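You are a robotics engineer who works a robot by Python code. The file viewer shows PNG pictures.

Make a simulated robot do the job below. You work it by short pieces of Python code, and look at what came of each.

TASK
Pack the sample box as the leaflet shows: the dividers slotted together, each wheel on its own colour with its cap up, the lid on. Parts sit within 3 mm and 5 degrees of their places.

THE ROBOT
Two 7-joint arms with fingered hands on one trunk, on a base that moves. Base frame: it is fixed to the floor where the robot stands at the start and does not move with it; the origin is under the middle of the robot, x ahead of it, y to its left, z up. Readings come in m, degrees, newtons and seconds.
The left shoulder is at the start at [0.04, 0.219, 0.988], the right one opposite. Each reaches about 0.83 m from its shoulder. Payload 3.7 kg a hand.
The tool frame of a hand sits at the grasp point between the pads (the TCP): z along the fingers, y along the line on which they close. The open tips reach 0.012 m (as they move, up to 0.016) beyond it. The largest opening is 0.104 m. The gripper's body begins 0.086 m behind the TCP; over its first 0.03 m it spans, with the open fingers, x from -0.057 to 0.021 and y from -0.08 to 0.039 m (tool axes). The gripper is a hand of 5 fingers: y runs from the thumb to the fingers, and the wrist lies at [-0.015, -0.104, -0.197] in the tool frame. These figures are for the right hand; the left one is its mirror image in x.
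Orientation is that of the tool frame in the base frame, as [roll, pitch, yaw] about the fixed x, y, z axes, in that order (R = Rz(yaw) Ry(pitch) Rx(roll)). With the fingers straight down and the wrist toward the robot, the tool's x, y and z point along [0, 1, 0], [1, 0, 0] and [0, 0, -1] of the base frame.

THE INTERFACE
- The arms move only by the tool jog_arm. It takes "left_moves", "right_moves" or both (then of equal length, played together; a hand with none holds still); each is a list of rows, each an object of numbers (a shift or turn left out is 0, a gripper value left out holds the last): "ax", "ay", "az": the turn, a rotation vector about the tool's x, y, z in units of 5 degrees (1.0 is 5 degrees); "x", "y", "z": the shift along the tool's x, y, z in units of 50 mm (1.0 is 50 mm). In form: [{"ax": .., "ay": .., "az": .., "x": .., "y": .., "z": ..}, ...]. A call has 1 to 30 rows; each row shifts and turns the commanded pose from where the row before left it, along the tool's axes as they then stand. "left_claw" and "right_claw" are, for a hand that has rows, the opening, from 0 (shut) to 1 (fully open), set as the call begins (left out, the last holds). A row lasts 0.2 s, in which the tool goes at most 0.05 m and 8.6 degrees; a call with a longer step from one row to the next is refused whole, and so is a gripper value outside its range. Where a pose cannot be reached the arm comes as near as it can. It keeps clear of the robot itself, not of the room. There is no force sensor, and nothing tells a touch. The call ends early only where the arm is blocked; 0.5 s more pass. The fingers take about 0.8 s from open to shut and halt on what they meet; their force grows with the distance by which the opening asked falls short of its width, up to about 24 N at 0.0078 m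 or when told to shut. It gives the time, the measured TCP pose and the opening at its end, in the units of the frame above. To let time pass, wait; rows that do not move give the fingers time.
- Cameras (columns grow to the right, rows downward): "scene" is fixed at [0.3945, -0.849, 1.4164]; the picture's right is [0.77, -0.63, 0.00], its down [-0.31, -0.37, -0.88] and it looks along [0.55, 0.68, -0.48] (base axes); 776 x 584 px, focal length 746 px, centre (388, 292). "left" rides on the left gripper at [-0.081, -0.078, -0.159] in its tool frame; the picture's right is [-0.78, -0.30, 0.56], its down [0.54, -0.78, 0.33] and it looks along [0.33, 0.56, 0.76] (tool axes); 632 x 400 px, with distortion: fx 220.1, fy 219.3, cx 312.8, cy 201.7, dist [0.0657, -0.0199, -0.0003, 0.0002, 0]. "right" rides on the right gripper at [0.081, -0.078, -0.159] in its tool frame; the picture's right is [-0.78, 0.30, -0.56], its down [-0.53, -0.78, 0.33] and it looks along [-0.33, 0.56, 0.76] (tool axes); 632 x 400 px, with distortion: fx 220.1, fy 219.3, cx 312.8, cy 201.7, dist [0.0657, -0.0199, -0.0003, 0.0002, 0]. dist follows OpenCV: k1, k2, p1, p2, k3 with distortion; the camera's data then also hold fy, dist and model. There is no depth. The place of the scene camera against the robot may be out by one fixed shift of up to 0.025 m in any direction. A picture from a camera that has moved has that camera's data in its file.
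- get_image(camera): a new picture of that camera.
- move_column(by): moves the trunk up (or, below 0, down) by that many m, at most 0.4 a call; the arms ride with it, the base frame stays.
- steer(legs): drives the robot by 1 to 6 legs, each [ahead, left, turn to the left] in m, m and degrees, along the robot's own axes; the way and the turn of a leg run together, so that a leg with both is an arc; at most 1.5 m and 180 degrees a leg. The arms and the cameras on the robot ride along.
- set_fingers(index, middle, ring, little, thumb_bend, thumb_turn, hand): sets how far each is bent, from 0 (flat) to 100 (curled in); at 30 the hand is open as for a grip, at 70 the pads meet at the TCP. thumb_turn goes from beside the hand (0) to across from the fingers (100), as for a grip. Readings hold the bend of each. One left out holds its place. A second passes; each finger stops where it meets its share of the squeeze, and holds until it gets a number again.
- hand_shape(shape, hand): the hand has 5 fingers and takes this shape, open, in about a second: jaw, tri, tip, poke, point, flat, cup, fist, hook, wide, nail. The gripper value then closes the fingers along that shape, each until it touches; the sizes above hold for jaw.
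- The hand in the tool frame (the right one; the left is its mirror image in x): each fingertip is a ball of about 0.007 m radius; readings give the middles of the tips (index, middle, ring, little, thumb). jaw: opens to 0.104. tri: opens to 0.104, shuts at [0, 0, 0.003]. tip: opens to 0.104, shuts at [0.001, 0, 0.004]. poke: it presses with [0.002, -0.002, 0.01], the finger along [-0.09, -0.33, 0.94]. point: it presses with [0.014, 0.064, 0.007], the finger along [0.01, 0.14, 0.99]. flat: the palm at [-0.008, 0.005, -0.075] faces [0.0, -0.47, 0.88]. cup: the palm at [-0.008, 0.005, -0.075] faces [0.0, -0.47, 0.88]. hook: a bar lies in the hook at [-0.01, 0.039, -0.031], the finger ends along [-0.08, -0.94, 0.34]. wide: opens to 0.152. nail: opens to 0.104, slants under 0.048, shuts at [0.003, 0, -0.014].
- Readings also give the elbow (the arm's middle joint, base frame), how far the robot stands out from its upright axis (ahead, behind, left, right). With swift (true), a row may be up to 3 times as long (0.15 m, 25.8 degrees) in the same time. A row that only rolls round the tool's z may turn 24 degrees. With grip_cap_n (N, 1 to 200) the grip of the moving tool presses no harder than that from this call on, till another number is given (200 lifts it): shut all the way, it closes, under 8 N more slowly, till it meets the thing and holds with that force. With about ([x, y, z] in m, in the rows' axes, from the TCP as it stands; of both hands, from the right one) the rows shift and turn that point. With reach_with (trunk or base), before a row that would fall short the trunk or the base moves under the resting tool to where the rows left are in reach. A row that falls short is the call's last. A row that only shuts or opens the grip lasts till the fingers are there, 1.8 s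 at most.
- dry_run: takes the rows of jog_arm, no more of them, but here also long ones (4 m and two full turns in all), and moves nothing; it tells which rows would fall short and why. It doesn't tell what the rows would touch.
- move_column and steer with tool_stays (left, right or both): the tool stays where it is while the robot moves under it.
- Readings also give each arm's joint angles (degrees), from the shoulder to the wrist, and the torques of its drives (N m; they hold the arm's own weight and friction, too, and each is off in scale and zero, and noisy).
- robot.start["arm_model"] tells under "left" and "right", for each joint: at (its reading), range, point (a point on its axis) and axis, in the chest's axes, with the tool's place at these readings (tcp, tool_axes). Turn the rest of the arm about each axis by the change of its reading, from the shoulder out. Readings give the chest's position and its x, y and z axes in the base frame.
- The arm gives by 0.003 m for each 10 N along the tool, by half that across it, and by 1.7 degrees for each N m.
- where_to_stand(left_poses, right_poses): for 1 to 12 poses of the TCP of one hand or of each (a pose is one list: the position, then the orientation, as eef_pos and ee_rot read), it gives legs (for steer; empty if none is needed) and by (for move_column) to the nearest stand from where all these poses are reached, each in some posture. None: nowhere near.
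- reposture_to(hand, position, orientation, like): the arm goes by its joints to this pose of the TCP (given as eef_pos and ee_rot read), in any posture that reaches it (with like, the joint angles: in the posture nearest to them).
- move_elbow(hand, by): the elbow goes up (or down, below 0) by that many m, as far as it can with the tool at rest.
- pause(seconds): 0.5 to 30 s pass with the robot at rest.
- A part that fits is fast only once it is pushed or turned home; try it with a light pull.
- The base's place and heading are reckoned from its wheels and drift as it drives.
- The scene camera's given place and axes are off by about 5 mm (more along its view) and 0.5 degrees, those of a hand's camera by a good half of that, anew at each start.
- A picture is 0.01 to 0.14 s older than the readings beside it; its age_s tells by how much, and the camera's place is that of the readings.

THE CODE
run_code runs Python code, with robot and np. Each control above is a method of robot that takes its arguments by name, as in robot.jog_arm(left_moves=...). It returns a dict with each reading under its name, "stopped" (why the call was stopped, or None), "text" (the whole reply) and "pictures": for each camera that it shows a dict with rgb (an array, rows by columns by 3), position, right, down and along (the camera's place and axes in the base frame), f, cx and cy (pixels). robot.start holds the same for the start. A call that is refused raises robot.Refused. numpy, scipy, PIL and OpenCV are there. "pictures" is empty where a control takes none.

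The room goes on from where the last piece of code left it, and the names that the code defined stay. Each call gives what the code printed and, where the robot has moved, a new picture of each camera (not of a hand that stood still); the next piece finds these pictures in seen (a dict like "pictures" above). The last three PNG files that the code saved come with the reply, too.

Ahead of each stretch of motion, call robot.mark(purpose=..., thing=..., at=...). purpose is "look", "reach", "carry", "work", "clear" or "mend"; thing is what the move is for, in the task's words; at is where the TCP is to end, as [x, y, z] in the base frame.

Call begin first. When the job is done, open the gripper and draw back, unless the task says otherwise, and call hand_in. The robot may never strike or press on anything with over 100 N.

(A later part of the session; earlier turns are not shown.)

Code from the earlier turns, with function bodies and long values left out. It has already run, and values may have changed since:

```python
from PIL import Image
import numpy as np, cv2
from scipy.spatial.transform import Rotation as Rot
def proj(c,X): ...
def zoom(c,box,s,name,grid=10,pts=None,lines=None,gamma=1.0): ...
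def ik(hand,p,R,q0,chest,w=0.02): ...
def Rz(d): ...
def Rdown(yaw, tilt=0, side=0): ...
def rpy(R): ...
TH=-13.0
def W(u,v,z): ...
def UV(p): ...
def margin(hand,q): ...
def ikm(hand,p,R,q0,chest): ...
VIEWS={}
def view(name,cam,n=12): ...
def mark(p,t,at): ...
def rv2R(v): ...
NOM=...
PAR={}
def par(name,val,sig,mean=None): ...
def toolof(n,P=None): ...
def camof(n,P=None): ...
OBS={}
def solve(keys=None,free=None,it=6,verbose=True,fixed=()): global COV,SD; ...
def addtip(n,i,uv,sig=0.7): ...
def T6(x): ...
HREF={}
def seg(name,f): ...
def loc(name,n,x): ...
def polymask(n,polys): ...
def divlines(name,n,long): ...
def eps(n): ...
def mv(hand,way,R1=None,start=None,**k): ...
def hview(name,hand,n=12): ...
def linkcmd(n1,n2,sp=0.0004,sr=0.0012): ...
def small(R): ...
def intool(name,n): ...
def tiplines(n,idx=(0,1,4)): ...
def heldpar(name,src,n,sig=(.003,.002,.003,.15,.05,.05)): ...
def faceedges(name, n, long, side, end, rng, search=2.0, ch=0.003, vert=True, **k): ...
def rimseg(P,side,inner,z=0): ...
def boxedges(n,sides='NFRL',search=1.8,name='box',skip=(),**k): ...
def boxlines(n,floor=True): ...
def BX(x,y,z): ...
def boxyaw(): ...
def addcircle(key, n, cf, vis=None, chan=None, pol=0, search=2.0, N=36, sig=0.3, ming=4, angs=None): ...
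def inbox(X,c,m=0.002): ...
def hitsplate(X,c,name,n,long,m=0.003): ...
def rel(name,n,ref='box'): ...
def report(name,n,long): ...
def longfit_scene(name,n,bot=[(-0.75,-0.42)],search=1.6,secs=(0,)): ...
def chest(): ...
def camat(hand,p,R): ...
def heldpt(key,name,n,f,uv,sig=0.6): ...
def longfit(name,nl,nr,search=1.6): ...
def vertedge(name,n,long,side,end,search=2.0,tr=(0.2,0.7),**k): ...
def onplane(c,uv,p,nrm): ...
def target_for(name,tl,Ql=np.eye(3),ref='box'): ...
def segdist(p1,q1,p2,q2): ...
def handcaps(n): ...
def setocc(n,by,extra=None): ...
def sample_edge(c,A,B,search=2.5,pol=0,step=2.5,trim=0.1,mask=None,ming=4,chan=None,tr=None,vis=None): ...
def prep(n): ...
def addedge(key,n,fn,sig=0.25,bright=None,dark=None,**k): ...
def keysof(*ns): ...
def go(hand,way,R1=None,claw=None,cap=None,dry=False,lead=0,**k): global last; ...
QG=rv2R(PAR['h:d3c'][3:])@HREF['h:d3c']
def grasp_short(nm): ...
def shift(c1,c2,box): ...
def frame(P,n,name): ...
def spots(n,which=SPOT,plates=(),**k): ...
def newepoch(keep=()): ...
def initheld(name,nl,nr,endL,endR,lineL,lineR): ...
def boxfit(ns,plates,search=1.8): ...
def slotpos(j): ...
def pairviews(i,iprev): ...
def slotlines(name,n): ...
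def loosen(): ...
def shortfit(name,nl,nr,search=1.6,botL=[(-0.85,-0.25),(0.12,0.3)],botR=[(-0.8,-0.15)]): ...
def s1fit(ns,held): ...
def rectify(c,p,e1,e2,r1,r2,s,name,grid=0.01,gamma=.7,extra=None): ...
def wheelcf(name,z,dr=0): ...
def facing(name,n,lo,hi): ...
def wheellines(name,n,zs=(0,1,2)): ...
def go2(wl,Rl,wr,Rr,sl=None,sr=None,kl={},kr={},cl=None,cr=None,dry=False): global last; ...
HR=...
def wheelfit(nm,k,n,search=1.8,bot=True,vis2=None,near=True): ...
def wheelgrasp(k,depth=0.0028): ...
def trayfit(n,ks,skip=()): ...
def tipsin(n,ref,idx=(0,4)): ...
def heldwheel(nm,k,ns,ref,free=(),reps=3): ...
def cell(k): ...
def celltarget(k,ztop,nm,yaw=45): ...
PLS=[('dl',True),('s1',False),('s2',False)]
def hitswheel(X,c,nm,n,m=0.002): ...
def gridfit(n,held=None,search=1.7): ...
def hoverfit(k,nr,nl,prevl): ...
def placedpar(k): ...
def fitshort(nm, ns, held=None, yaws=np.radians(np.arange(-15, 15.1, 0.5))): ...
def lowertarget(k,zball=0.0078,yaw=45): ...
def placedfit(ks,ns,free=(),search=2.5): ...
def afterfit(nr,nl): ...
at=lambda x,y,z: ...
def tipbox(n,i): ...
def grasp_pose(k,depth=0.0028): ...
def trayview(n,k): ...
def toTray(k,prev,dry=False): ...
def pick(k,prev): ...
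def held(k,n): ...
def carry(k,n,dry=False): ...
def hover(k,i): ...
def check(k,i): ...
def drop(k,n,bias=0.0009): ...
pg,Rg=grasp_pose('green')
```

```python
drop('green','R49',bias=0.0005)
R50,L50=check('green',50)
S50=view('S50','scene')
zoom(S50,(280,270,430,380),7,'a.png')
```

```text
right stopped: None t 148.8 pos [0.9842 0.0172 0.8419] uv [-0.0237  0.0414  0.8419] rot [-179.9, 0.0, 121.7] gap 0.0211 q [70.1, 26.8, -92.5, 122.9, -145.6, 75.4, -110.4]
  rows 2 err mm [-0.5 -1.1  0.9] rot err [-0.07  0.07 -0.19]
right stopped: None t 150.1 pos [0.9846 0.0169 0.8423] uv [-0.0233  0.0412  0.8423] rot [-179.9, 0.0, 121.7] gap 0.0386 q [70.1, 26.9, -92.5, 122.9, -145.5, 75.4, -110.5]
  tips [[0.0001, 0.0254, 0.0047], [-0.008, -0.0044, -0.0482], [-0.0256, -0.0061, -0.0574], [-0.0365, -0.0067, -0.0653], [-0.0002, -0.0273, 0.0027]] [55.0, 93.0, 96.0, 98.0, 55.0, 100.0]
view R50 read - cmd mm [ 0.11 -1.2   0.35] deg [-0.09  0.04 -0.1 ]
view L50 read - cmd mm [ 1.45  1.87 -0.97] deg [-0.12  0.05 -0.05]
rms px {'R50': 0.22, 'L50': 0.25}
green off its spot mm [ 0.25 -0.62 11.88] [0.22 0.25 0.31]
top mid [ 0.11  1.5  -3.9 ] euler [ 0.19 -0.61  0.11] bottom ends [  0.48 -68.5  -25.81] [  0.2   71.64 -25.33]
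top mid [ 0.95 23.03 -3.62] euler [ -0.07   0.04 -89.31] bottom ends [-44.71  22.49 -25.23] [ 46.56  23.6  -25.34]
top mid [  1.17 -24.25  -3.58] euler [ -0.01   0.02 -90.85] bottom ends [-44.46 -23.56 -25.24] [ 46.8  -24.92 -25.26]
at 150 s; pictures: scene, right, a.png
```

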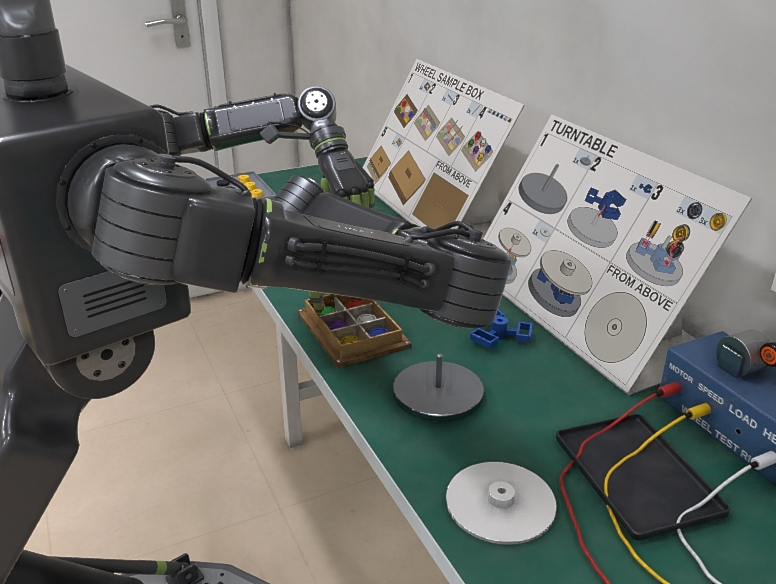

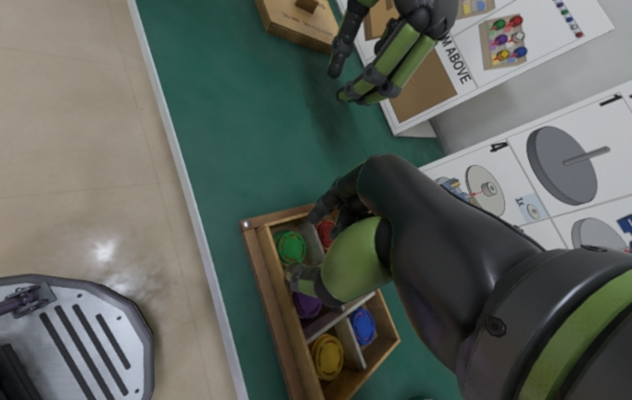

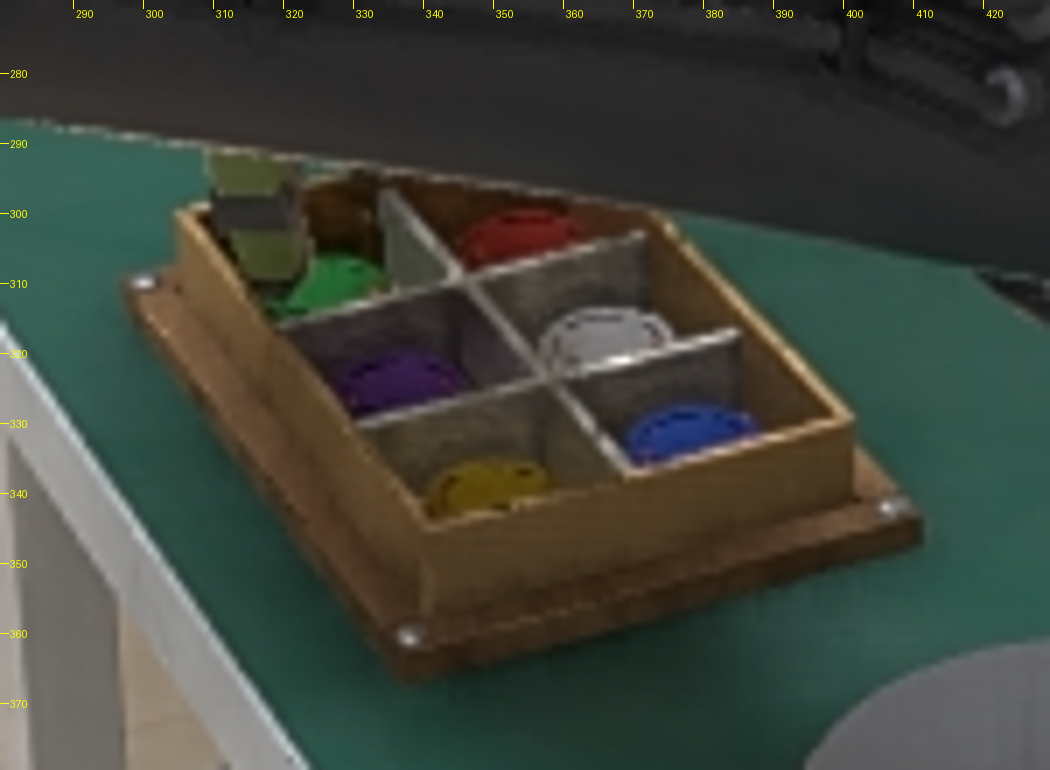

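```python
VV=VIEWS if 'VIEWS' in globals() else V
print(list(VV.keys()))
zoom(VV['R50'],(240,0,400,80),7,'a.png')
zoom(VV['S50'] if False else view('S50b','scene'),(355,50,535,260),5,'b.png')
import inspect
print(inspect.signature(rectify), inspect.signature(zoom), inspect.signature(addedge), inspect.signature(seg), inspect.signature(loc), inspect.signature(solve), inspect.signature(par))
```

```text
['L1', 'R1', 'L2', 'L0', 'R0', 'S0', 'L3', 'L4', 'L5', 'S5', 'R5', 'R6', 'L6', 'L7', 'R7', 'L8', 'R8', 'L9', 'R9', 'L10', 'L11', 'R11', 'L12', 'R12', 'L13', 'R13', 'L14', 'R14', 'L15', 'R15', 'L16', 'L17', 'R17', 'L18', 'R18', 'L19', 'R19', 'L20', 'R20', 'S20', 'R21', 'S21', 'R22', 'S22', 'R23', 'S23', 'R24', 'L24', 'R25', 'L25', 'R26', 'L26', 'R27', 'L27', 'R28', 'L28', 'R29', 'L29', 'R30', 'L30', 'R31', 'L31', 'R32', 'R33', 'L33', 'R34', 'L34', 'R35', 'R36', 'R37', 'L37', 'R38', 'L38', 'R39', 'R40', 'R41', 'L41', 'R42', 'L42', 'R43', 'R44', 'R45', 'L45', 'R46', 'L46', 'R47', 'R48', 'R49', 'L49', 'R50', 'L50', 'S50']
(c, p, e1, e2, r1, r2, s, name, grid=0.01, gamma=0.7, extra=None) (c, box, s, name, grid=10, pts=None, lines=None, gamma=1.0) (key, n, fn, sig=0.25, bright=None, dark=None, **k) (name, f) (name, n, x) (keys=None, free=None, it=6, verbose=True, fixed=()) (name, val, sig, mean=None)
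at 150 s; pictures: a.png, b.png
```

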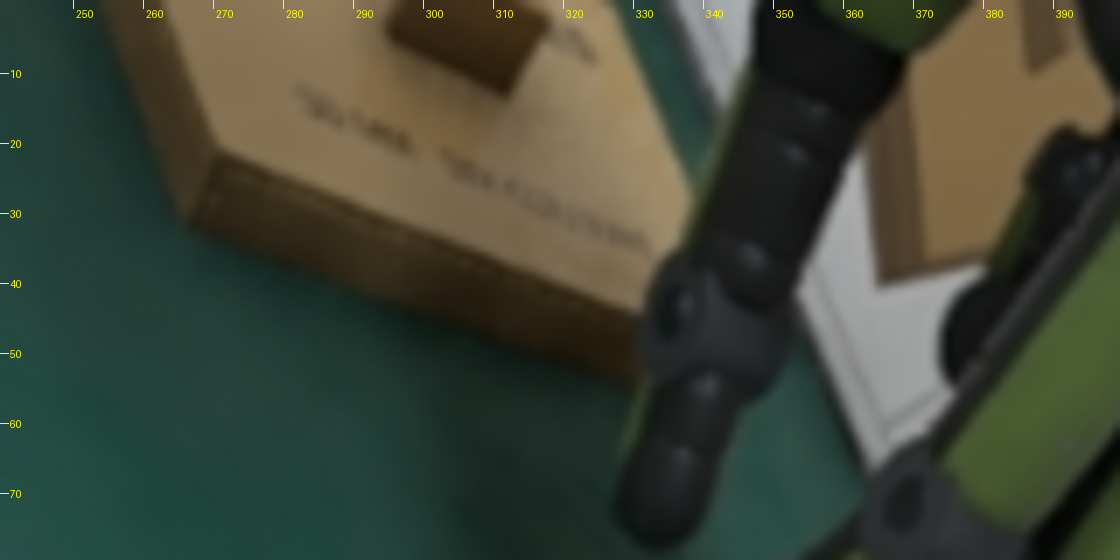

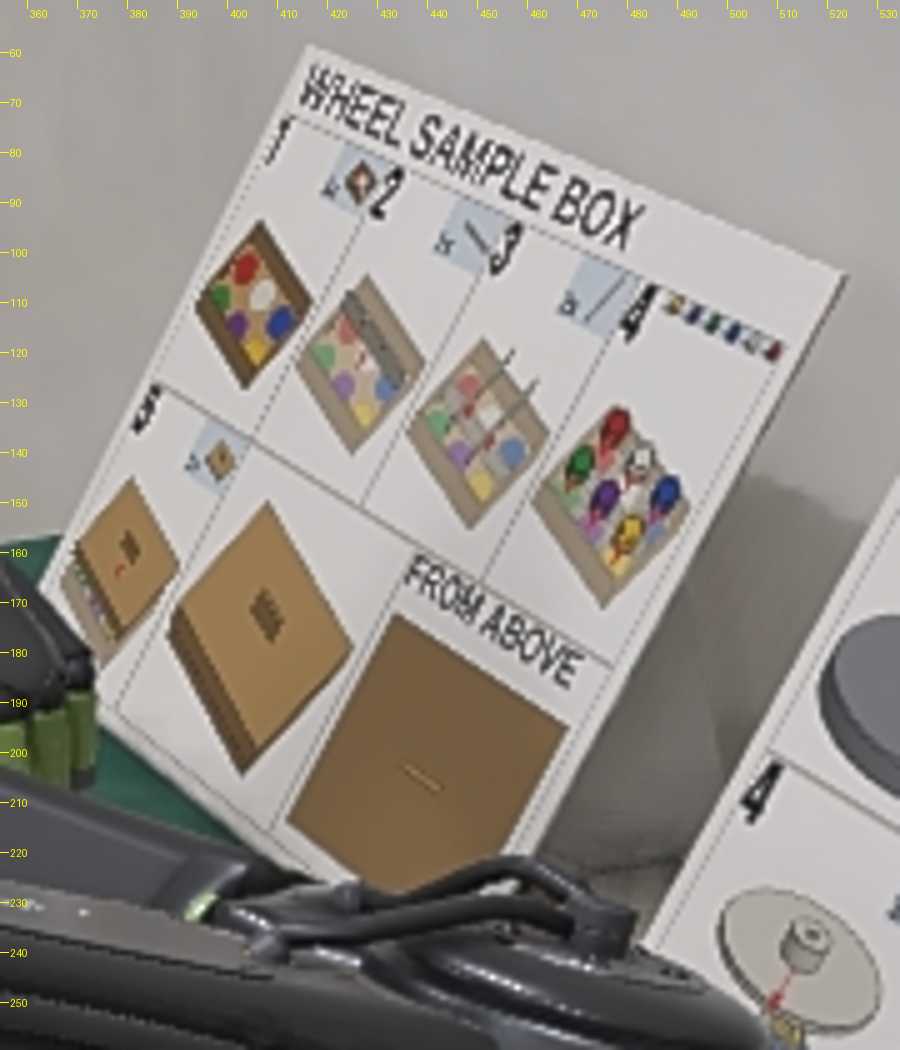

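```python
pl=W(0.148,0.411,0.82)
for n in VV:
    try:
        c=camof(n)
        q=proj(c,pl)
        q=np.ravel(q)
        h,w=VV[n]['rgb'].shape[:2]
        d=np.dot(pl-c['position'],c['along'])
        if 0<q[0]<w and 0<q[1]<h and d>0: print(n,np.round(q),round(np.linalg.norm(pl-c['position']),3))
    except Exception as e: print(n,'err',e)
```

```text
L1 [316. 268.] 0.478
R1 [57. 76.] 0.713
L0 [264. 110.] 0.871
S0 [336. 208.] 1.555
L5 [145. 287.] 0.589
S5 [336. 208.] 1.555
R5 [57. 76.] 0.713
R6 [93. 25.] 0.691
L6 [145. 287.] 0.589
L7 [137. 279.] 0.585
R7 [93. 25.] 0.692
L8 [123. 276.] 0.579
R8 [93. 25.] 0.692
L9 [128. 336.] 0.459
R9 [93. 25.] 0.692
L10 [128. 337.] 0.459
R11 [93. 25.] 0.692
R12 [93. 25.] 0.692
R13 [94. 25.] 0.691
R14 [93. 25.] 0.691
L15 [117. 372.] 0.452
R15 [93. 25.] 0.692
L16 [117. 371.] 0.451
R17 [93. 25.] 0.692
R18 [93. 25.] 0.691
R19 [93. 25.] 0.691
S20 [336. 208.] 1.555
S21 [336. 208.] 1.555
S22 [336. 208.] 1.555
S23 [336. 208.] 1.555
R49 [302.   1.] 0.497
S50 [336. 208.] 1.555
S50b [336. 208.] 1.555
at 150 s; pictures: none, as the robot has not moved
```

```python
zoom(VV['L1'],(260,220,380,320),9,'a.png')
zoom(VV['S0'],(280,185,395,250),10,'b.png')
zoom(VV['L9'],(70,280,200,400),8,'c.png')
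```

```text
at 150 s; pictures: a.png, b.png, c.png
```

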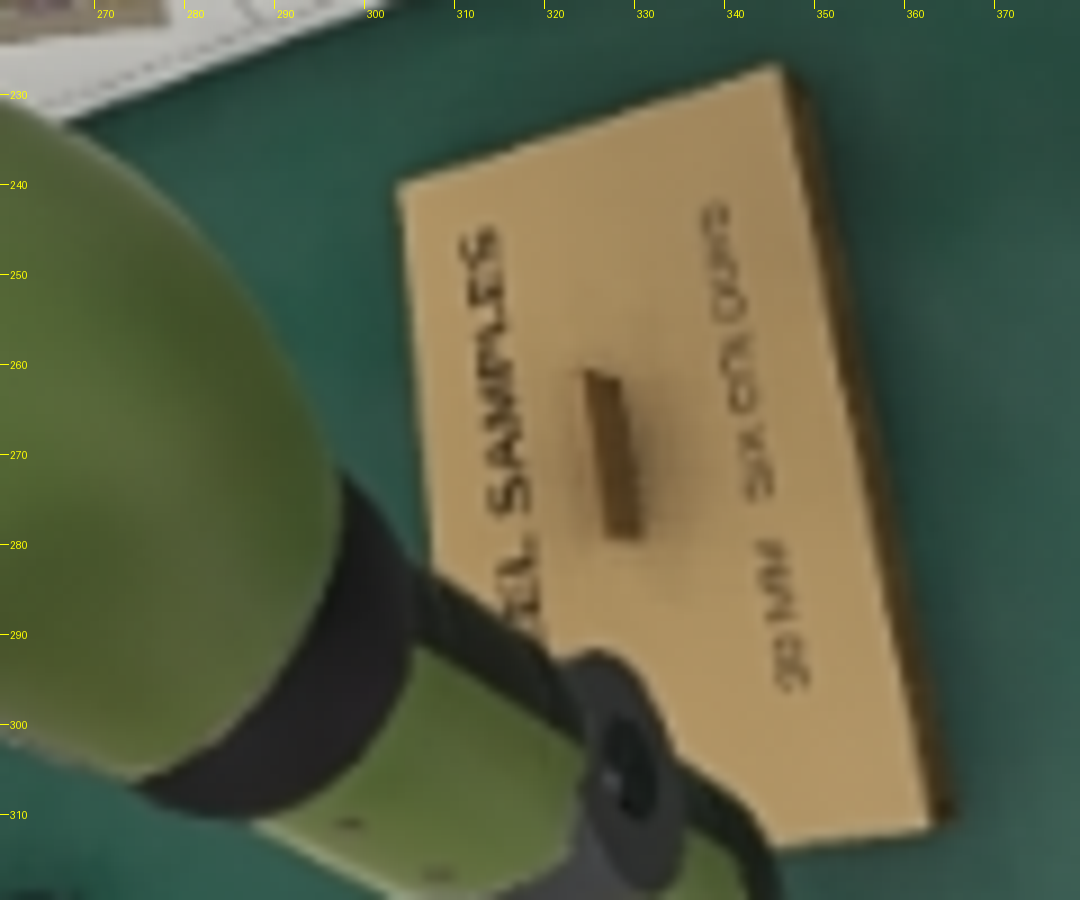

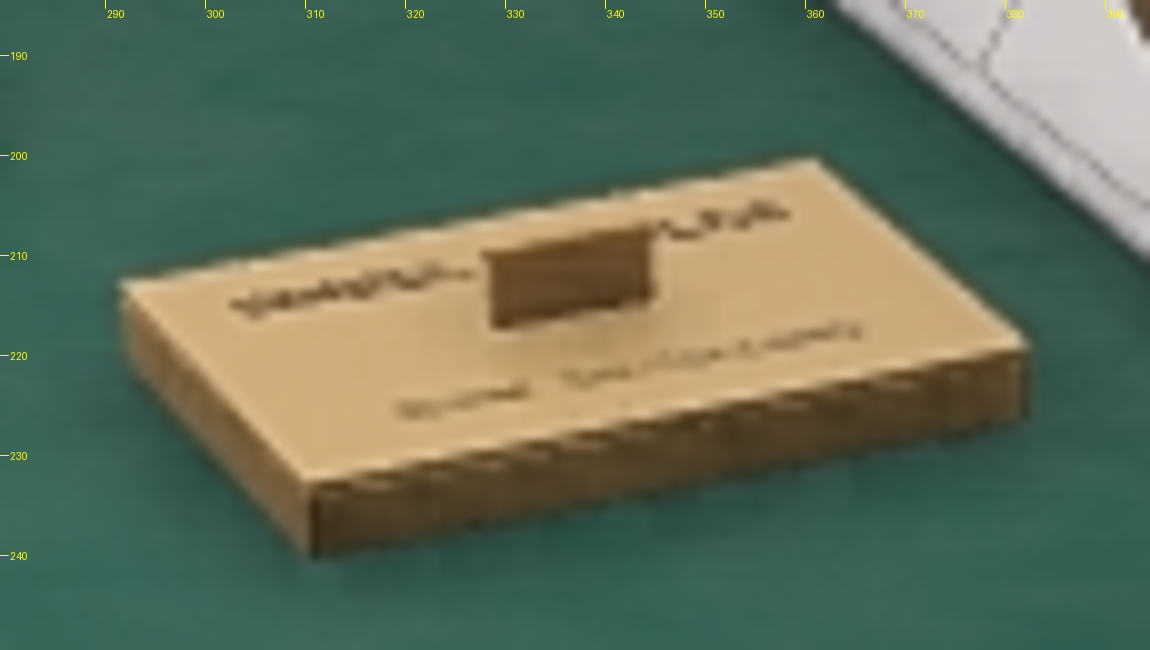

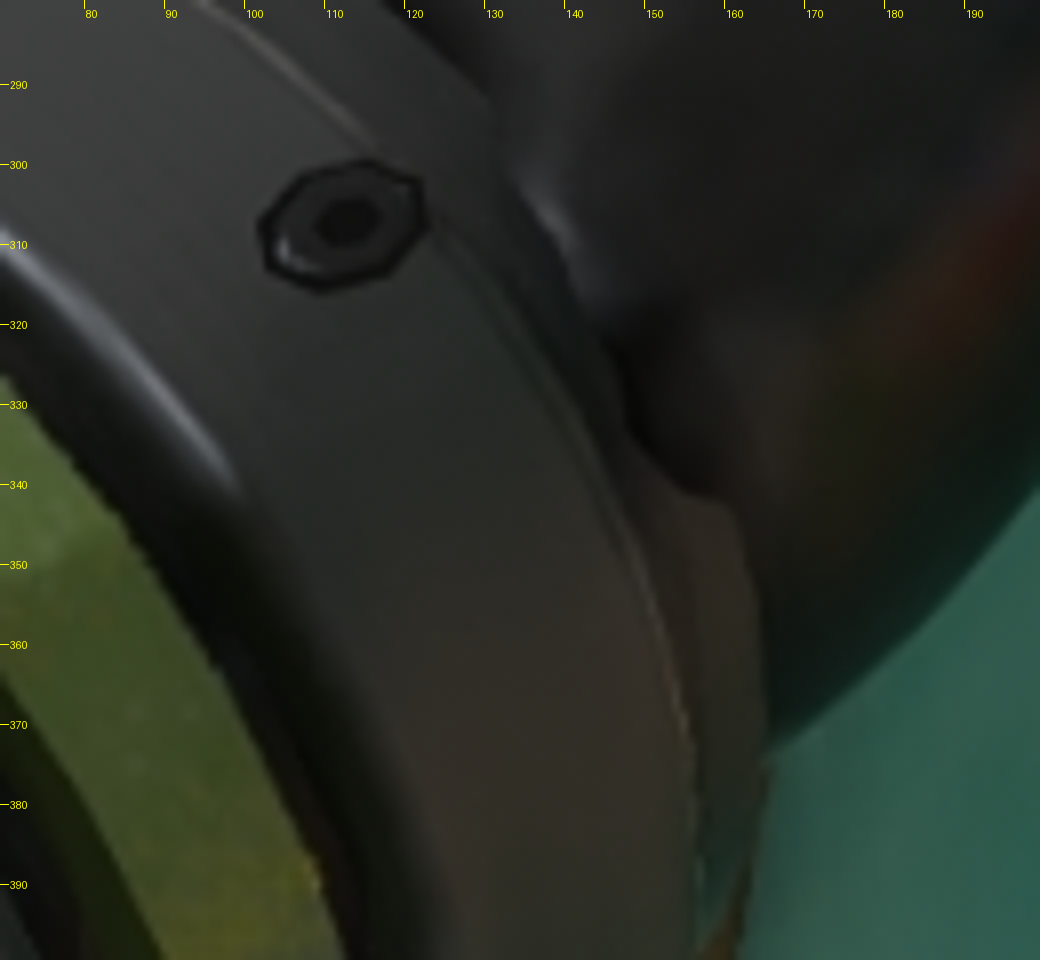

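```python
import inspect
par('ld',[0.110,0.157,0.016,0.036,0.016,0.003],[.01,.01,.005,.008,.005,.002])
par('lid',list(W(0.148,0.411,0.817))+[0,0,np.radians(TH+90)],[.02,.02,.01,1e-8,1e-8,.2])
def lc(P,sx,sy,z): return [sx*P['ld'][0]/2,sy*P['ld'][1]/2,-z*P['ld'][2]]
def fc(P,sx,sy,z): return [sx*P['ld'][5]/2,sy*P['ld'][3]/2,z*P['ld'][4]]
# scene corners
for key,(sx,sy,z),uv in [('a',(1,1,0),(291.5,212.7)),('b',(1,-1,0),(360.8,200.2)),('c',(-1,-1,0),(382.3,218.8)),('d',(-1,1,0),(310.3,232.6)),('e',(-1,1,1),(310.8,240.3)),('f',(-1,-1,1),(382.3,226.0))]:
    heldpt(('lid',key),'lid','S0',lambda P,a=(sx,sy,z):lc(P,*a),uv,0.5)
for key,a,uv in [('g',(-1,1,0),(329,217.3)),('h',(-1,-1,0),(344.9,214.3)),('i',(-1,1,1),(328.5,209.7)),('j',(-1,-1,1),(344.5,207.0))]:
    heldpt(('lid',key),'lid','S0',lambda P,a=a:fc(P,*a),uv,0.5)
for key,a,uv in [('b',(1,-1,0),(303.3,240.0)),('c',(-1,-1,0),(346.0,226.5)),('d',(-1,1,0),(363,311.5))]:
    heldpt(('lid',key),'lid','L1',lambda P,a=a:lc(P,*a),uv,0.5)
for key,a,uv in [('g',(-1,1,0),(331,279.5)),('h',(-1,-1,0),(328.5,261.8)),('i',(-1,1,1),(326.9,279.5)),('j',(-1,-1,1),(324.5,260.5))]:
    heldpt(('lid',key),'lid','L1',lambda P,a=a:fc(P,*a),uv,0.5)
for key,a,uv in [('d',(-1,1,0),(270.2,21.3)),('e',(-1,1,1),(266.3,32))]:
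    heldpt(('lid',key),'lid','R50',lambda P,a=a:lc(P,*a),uv,0.5)
for key,a,uv in [('g',(-1,1,0),(294.5,3.8)),('h',(-1,-1,0),(312,13.5))]:
    heldpt(('lid',key),'lid','R50',lambda P,a=a:fc(P,*a),uv,0.6)
def lidkeys(nm): return [k for k in OBS if isinstance(k[0],tuple) and k[0][0]==nm]
res_=solve(lidkeys('lid'),free=['lid','ld'])
print({k:np.round(v,1) for k,v in res_.items()})
print(UV(PAR['lid'][:3]),np.degrees(PAR['lid'][5])-TH,PAR['ld']*1000,SD['ld']*1000,SD['lid']*1000)
def lidlines(nm,n):
    c=camof(n);out=[]
    def ln(A,B):
        A=loc(nm,n,A);B=loc(nm,n,B);out.append(proj(c,A+(B-A)*np.linspace(0,1,12)[:,None]))
    cs=[(1,1),(1,-1),(-1,-1),(-1,1)]
    for f in(lc,fc):
        for i in range(4):
            a,b=cs[i],cs[(i+1)%4]
            for z in(0,1): ln(f(PAR,*a,z),f(PAR,*b,z))
            ln(f(PAR,*a,0),f(PAR,*a,1))
    return out
zoom(VV['L1'],(260,220,380,320),9,'a.png',lines=lidlines('lid','L1'))
zoom(VV['S0'],(280,185,395,250),10,'b.png',lines=lidlines('lid','S0'))
zoom(VV['R50'],(240,0,400,80),7,'c.png',lines=lidlines('lid','R50'))
```

```text
rms px {'S0': 0.18, 'L1': 0.28, 'R50': 0.69}
{(('lid', 'a'), 'S0'): array([-0.1, -0. ]), (('lid', 'b'), 'S0'): array([-0.1,  0.1]), (('lid', 'c'), 'S0'): array([0.4, 0.1]), (('lid', 'd'), 'S0'): array([-0.1,  0.2]), (('lid', 'e'), 'S0'): array([-0.2, -0. ]), (('lid', 'f'), 'S0'): array([0.4, 0.2]), (('lid', 'g'), 'S0'): array([-0.1,  0.2]), (('lid', 'h'), 'S0'): array([-0. ,  0.2]), (('lid', 'i'), 'S0'): array([0.1, 0.3]), (('lid', 'j'), 'S0'): array([0.2, 0. ]), (('lid', 'b'), 'L1'): array([0.1, 0.5]), (('lid', 'c'), 'L1'): array([-0. ,  0.3]), (('lid', 'd'), 'L1'): array([0. , 0.2]), (('lid', 'g'), 'L1'): array([-0.1,  0.5]), (('lid', 'h'), 'L1'): array([-0.3,  0. ]), (('lid', 'i'), 'L1'): array([-0.2, -0. ]),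 (('lid', 'j'), 'L1'): array([-0.4,  0.3]), (('lid', 'd'), 'R50'): array([ 1.1, -0.7]), (('lid', 'e'), 'R50'): array([ 0.2, -0. ]), (('lid', 'g'), 'R50'): array([0.4, 1.3]), (('lid', 'h'), 'R50'): array([0.4, 0.1])}
[0.1372 0.3834 0.8166] 89.81201232638021 [108.7121 155.635   16.0953  35.0831  16.4831   2.9104] [1.2646 0.7463 0.6472 0.6788 0.7901 1.1912] [0.4304 0.634  0.4956 0.     0.     5.072 ]
at 150 s; pictures: a.png, b.png, c.png
```

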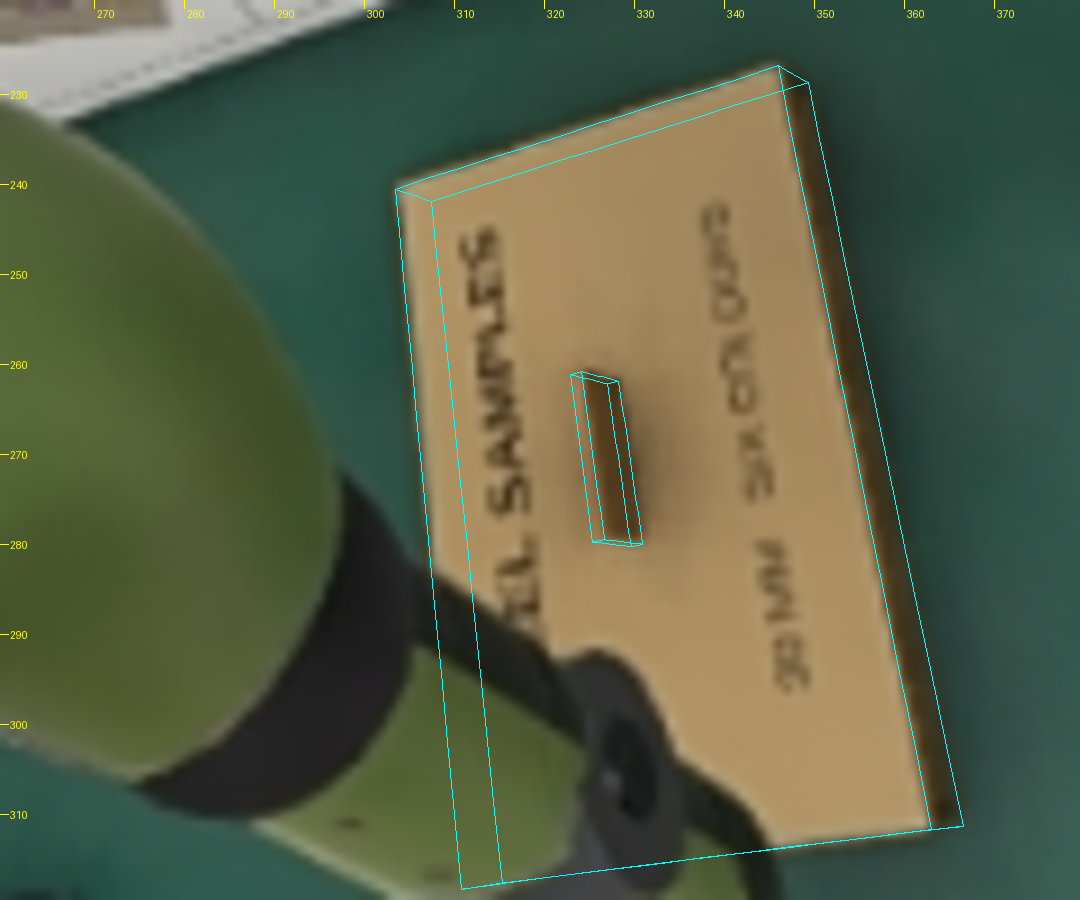

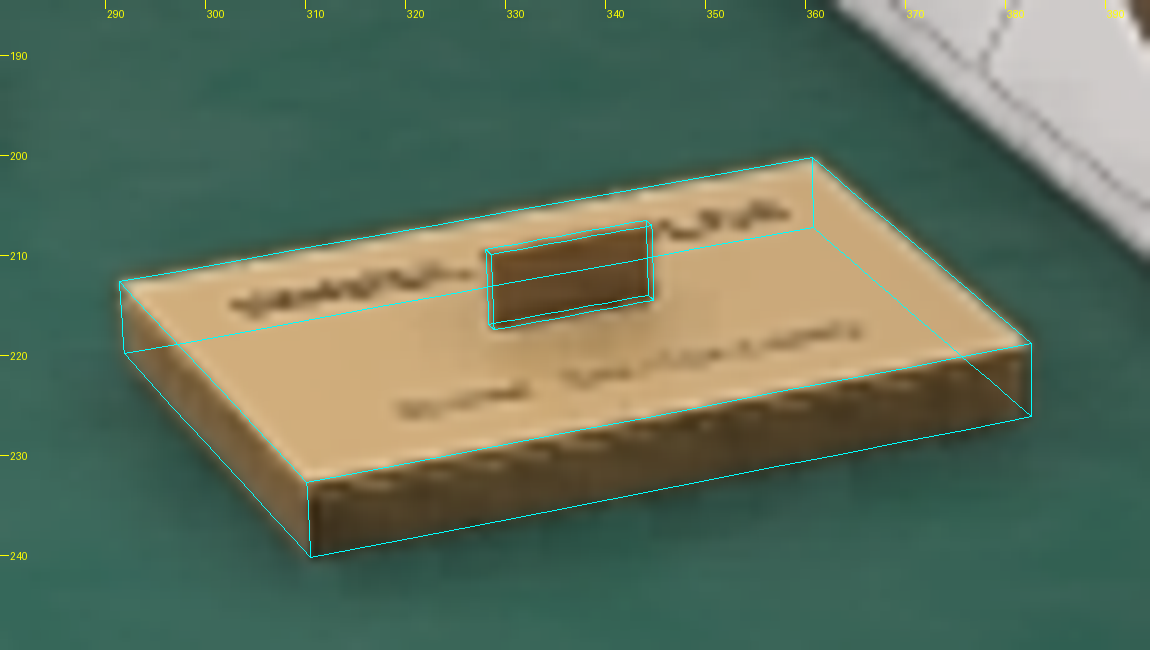

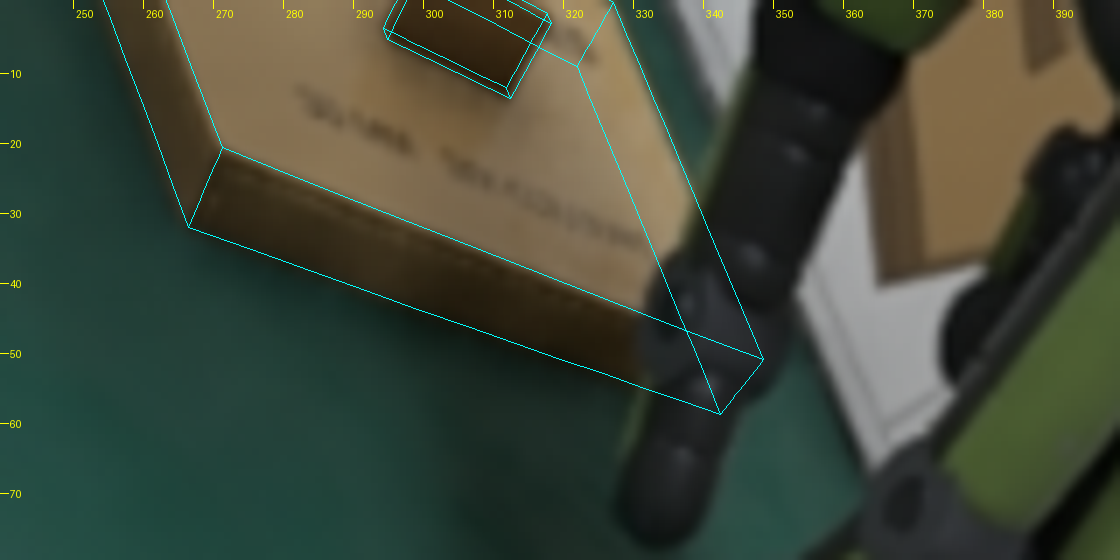

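```python
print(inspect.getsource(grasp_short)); print(QG, np.degrees(Rot.from_matrix(QG).as_rotvec()))
for nm in ['h:d3','h:d3b','h:d3c','h:d3d','h:s1','h:s1b','h:s1c','h:s1d','h:s2','h:s2b','h:s2c']:
    Q=rv2R(PAR[nm][3:])@HREF[nm]
    # plate up-axis in tool
    print(nm,np.round(PAR[nm][:3]*1000,1),'up in tool',np.round(Q[:,2],3),'tilt about x',round(np.degrees(np.arctan2(Q[1,2],-Q[2,2])),1),'x',np.round(Q[:,0],3))
for n in ['L4','L5','L7','L11','L12','L13','L17','L18','L19']:
    print(n,VV[n].get('tips'),VV[n].get('gap'),VV[n].get('q'))
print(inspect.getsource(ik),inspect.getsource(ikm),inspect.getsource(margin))
for j in robot.start['arm_model']['left']['joints'] if 'joints' in robot.start['arm_model']['left'] else []: print(j)
```

```text
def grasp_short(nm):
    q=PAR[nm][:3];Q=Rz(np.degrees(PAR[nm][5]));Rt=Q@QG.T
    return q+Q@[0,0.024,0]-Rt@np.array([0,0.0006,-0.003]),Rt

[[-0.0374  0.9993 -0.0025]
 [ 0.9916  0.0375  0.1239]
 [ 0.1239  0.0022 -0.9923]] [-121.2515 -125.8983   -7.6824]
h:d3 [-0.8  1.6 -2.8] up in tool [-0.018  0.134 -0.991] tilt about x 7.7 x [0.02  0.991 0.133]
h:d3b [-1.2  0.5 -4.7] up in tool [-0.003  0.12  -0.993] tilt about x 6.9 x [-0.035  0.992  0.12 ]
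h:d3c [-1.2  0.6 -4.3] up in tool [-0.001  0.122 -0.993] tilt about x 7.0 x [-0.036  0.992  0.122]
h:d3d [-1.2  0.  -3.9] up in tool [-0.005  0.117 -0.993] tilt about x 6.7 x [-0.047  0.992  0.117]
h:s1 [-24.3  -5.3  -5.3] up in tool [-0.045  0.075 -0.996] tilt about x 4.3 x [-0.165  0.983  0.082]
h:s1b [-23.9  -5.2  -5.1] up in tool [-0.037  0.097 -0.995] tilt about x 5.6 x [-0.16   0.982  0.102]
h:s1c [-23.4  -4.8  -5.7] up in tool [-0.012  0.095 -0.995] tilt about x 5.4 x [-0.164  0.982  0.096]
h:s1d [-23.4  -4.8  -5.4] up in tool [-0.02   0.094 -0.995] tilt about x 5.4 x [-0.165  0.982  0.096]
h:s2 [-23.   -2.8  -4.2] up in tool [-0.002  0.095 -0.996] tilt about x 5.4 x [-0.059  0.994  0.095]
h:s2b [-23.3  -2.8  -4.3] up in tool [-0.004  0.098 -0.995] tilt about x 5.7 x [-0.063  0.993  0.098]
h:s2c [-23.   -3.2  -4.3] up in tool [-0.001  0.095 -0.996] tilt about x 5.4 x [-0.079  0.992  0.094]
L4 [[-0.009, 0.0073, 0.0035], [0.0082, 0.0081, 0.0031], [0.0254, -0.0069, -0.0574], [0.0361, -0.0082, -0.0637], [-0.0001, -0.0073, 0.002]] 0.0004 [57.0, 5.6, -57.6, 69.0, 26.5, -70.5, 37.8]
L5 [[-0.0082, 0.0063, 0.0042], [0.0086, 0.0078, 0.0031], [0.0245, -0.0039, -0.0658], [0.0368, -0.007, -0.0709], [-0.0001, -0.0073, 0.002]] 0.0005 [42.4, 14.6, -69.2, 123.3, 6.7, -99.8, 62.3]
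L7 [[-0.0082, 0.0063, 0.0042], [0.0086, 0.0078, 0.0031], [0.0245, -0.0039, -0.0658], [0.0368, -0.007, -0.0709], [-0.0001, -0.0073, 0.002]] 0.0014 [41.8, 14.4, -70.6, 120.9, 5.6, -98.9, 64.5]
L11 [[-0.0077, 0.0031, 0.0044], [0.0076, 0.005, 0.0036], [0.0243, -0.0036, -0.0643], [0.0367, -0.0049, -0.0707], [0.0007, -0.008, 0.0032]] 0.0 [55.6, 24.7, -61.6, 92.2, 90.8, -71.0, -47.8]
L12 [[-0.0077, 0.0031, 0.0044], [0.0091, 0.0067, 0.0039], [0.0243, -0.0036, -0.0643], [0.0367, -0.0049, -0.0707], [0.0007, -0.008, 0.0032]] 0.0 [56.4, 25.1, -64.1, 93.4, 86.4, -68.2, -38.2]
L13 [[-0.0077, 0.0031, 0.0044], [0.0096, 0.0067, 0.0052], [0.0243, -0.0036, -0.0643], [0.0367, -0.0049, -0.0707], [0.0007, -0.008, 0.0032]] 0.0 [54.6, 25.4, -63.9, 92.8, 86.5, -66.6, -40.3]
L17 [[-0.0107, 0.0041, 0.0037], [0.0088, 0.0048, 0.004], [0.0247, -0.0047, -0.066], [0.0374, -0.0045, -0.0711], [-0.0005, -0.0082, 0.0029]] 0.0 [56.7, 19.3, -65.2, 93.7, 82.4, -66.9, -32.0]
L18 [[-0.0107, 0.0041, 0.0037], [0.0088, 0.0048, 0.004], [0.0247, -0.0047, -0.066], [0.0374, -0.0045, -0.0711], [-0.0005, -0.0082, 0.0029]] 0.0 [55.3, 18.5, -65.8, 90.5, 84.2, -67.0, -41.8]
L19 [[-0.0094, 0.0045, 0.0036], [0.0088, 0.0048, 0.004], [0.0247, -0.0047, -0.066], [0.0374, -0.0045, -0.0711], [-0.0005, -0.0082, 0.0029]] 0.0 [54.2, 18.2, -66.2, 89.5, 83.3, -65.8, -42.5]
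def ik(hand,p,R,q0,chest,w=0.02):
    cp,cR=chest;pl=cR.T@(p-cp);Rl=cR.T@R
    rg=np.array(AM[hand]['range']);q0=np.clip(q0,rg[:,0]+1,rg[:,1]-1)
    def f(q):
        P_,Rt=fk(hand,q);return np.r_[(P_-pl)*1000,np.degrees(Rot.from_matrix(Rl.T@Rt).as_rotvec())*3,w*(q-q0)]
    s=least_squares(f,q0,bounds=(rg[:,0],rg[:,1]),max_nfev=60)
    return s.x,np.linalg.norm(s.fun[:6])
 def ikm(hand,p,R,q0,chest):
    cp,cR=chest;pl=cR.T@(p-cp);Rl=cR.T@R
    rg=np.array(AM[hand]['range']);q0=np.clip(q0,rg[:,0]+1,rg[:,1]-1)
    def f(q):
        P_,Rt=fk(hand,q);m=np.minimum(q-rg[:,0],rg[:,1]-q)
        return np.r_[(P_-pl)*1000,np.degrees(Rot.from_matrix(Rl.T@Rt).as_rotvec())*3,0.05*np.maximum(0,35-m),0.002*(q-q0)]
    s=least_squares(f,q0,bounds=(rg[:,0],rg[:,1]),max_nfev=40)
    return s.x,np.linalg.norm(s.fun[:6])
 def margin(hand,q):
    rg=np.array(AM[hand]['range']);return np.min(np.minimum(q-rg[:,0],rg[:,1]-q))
at 150 s; pictures: none, as the robot has not moved
```

```python
def lidgrasp(up=0.0):
    q=PAR['lid'][:3];Q=Rz(np.degrees(PAR['lid'][5]))
    QL=Rot.from_euler('x',6.3,degrees=True).as_matrix()@np.array([[0,1,0],[1,0,0],[0,0,-1.]])
    QL=Rot.from_euler('z',2.0,degrees=True).as_matrix()@QL
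    Rt=Q@QL.T
    return q+[0,0,0.0103+up]-Rt@np.array([0,0.0,0.0032]),Rt,QL
pgL,RgL,QL=lidgrasp()
print(QL,UV(pgL),rpy(RgL))
Ro=Rdown(TH+25,0,25); po=W(0.015,-0.215,1.085)-Ro@NOM['right'][0]
pl0=toolof('L50')[0];pr0=toolof('R50')[0]
wl=[W(0.125,0.35,0.89),pgL+[0,0,0.05],pgL+[0,0,0.024]]
wr=[pr0+[0,0,0.075],po+[0,0,0.012],po]
print(np.degrees(Rot.from_matrix(RgL@toolof('L50')[1].T).as_rotvec()))
go2(wl,RgL,wr,Ro,sl=toolof('L50'),sr=toolof('R50'),kl=dict(v=0.04,w=8.0,turn=(0,0.9)),kr=dict(v=0.04,w=7.5,turn=(0.2,1)),dry=True)
Image.fromarray(VV['S20']['rgb']).save('a.png');Image.fromarray(VV['R19']['rgb']).save('b.png')
```

```text
[[-0.0347  0.9994 -0.0038]
 [ 0.9934  0.0349  0.1097]
 [ 0.1097  0.     -0.994 ]] [0.1372 0.383  0.83  ] [np.float64(173.704), np.float64(0.219), np.float64(168.8)]
[ -0.2724  -0.9118 178.334 ]
28 every row is in reach
left fingertips at the last pose, as now bent (base frame): [[1.23, 0.326, 0.851], [1.212, 0.329, 0.851], [1.191, 0.305, 0.909], [1.18, 0.305, 0.914], [1.215, 0.297, 0.849]]
right fingertips at the last pose, as now bent (base frame): [[1.066, -0.224, 0.903], [1.043, -0.259, 0.947], [1.044, -0.278, 0.948], [1.047, -0.292, 0.95], [1.015, -0.235, 0.904]]
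at 150 s; pictures: scene, a.png, b.png
```

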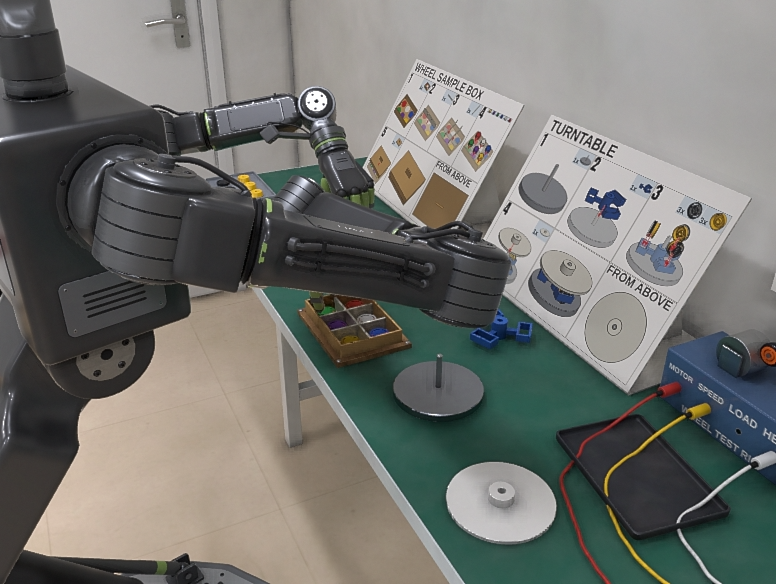

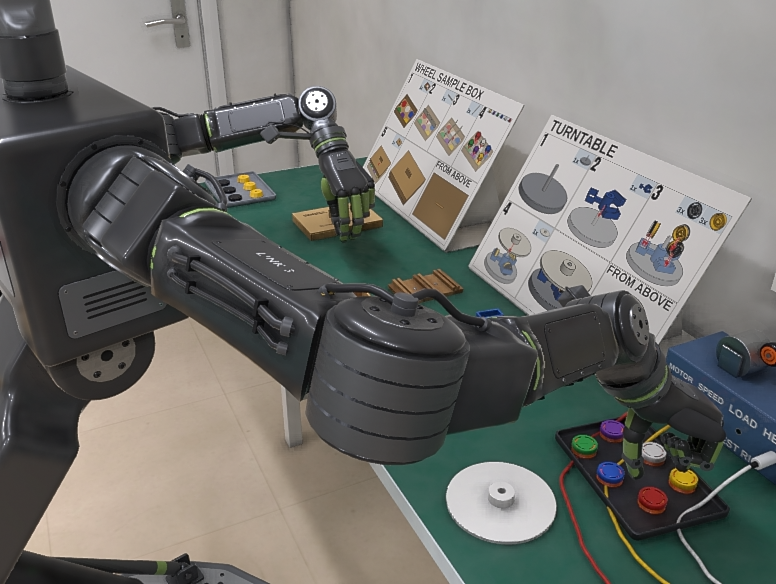

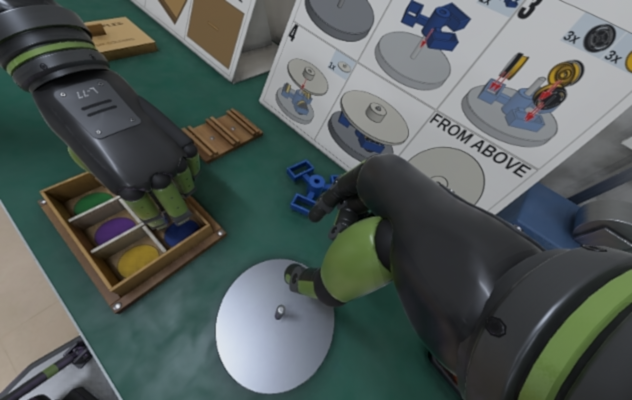

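```python
mark('reach','lid',wl[-1])
go2(wl,RgL,wr,Ro,sl=toolof('L50'),sr=toolof('R50'),kl=dict(v=0.04,w=8.0,turn=(0,0.9)),kr=dict(v=0.04,w=7.5,turn=(0.2,1)))
L51=hview('L51','left');R51=hview('R51','right');S51=view('S51','scene')
```

```text
left stopped: None t 156.7 pos [1.219  0.3123 0.8539] uv [0.1387 0.3818 0.8539] rot [173.5, 0.2, 168.7] gap 0.0156 q [61.3, 20.2, -52.0, 60.1, 9.6, -106.5, 97.1]
right stopped: None t 156.7 pos [ 1.0413 -0.2311  0.9071] uv [ 0.0878 -0.1877  0.9071] rot [179.6, -25.0, 102.2] gap 0.038 q [66.5, 77.7, -77.3, 118.9, -100.1, 39.5, -141.7]
view L51 read - cmd mm [ 2.05 -1.2   0.23] deg [ 0.17  0.07 -0.14]
view R51 read - cmd mm [-1.   -0.16  0.25] deg [ 0.05 -0.35  0.1 ]
at 157 s; pictures: scene, right, left
```

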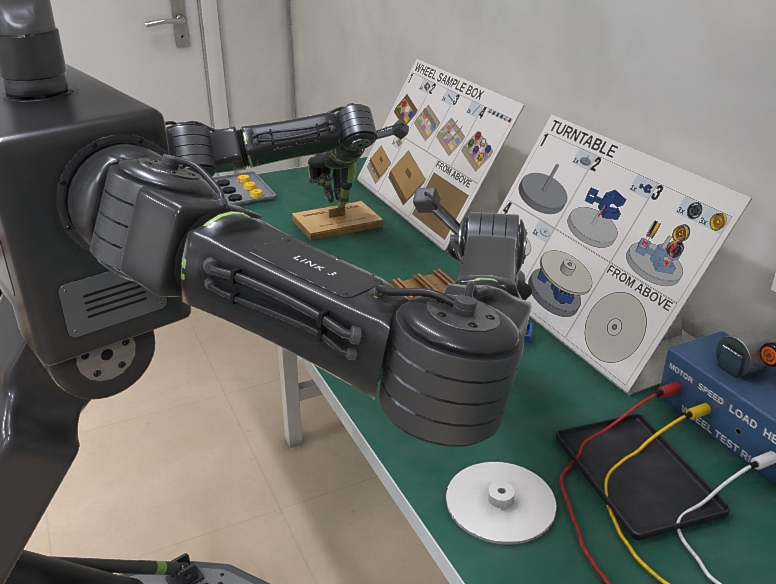

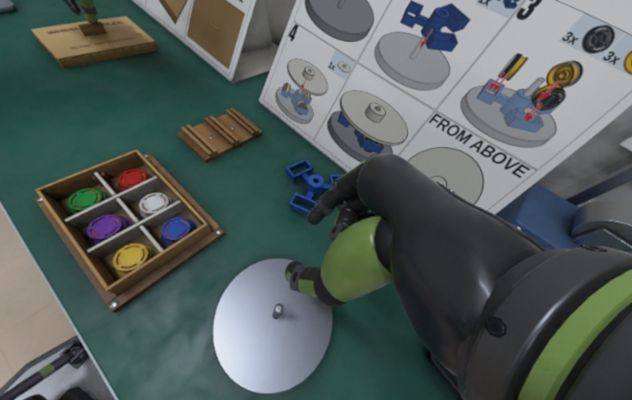

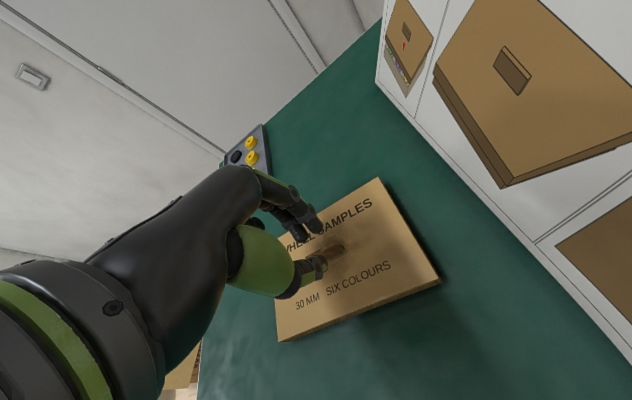

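```python
polymask('R51',[HR]);setocc('R51',['R51']);loosen()
for rep in range(3):
    gridfit('R51',None,2.3 if rep==0 else 1.6)
    solve([k for k in keysof('R51') if not(isinstance(k[0],tuple) and str(k[0][0]).startswith('c_'))],free=['box','dl','s1','s2','v_R51'],verbose=rep==2)
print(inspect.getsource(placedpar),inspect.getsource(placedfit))
print(UV(PAR['box'][:3]),boxyaw())
for nm,lg in PLS: report(nm,'R51',lg)
zoom(R51,(25,140,235,320),6,'a.png')
zoom(L51,(255,165,455,350),6,'b.png',lines=lidlines('lid','L51'))
```

```text
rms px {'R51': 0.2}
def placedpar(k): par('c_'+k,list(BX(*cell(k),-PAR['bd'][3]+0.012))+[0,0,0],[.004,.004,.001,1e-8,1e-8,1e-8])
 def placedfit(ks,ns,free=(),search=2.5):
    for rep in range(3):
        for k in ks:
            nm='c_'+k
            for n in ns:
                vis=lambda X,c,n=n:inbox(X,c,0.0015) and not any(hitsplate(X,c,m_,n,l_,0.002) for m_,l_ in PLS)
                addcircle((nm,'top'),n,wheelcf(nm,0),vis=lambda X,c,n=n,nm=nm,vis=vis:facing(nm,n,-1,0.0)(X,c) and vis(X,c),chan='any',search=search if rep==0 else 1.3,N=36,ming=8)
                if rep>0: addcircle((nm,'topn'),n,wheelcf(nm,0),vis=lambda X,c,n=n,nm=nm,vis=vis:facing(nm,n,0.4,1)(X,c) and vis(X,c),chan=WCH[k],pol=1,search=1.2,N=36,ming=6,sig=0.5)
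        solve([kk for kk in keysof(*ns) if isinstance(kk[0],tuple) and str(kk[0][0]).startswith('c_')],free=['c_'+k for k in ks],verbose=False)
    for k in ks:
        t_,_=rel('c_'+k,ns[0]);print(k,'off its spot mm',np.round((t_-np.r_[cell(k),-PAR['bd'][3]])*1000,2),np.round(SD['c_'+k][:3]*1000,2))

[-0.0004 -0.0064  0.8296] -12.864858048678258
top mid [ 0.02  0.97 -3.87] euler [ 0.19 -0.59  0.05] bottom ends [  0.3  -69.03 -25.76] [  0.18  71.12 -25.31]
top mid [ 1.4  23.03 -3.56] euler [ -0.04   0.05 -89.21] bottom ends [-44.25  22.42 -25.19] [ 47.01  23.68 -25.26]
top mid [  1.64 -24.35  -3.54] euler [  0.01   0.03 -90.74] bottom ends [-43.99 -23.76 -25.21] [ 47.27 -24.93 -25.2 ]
at 157 s; pictures: a.png, b.png
```

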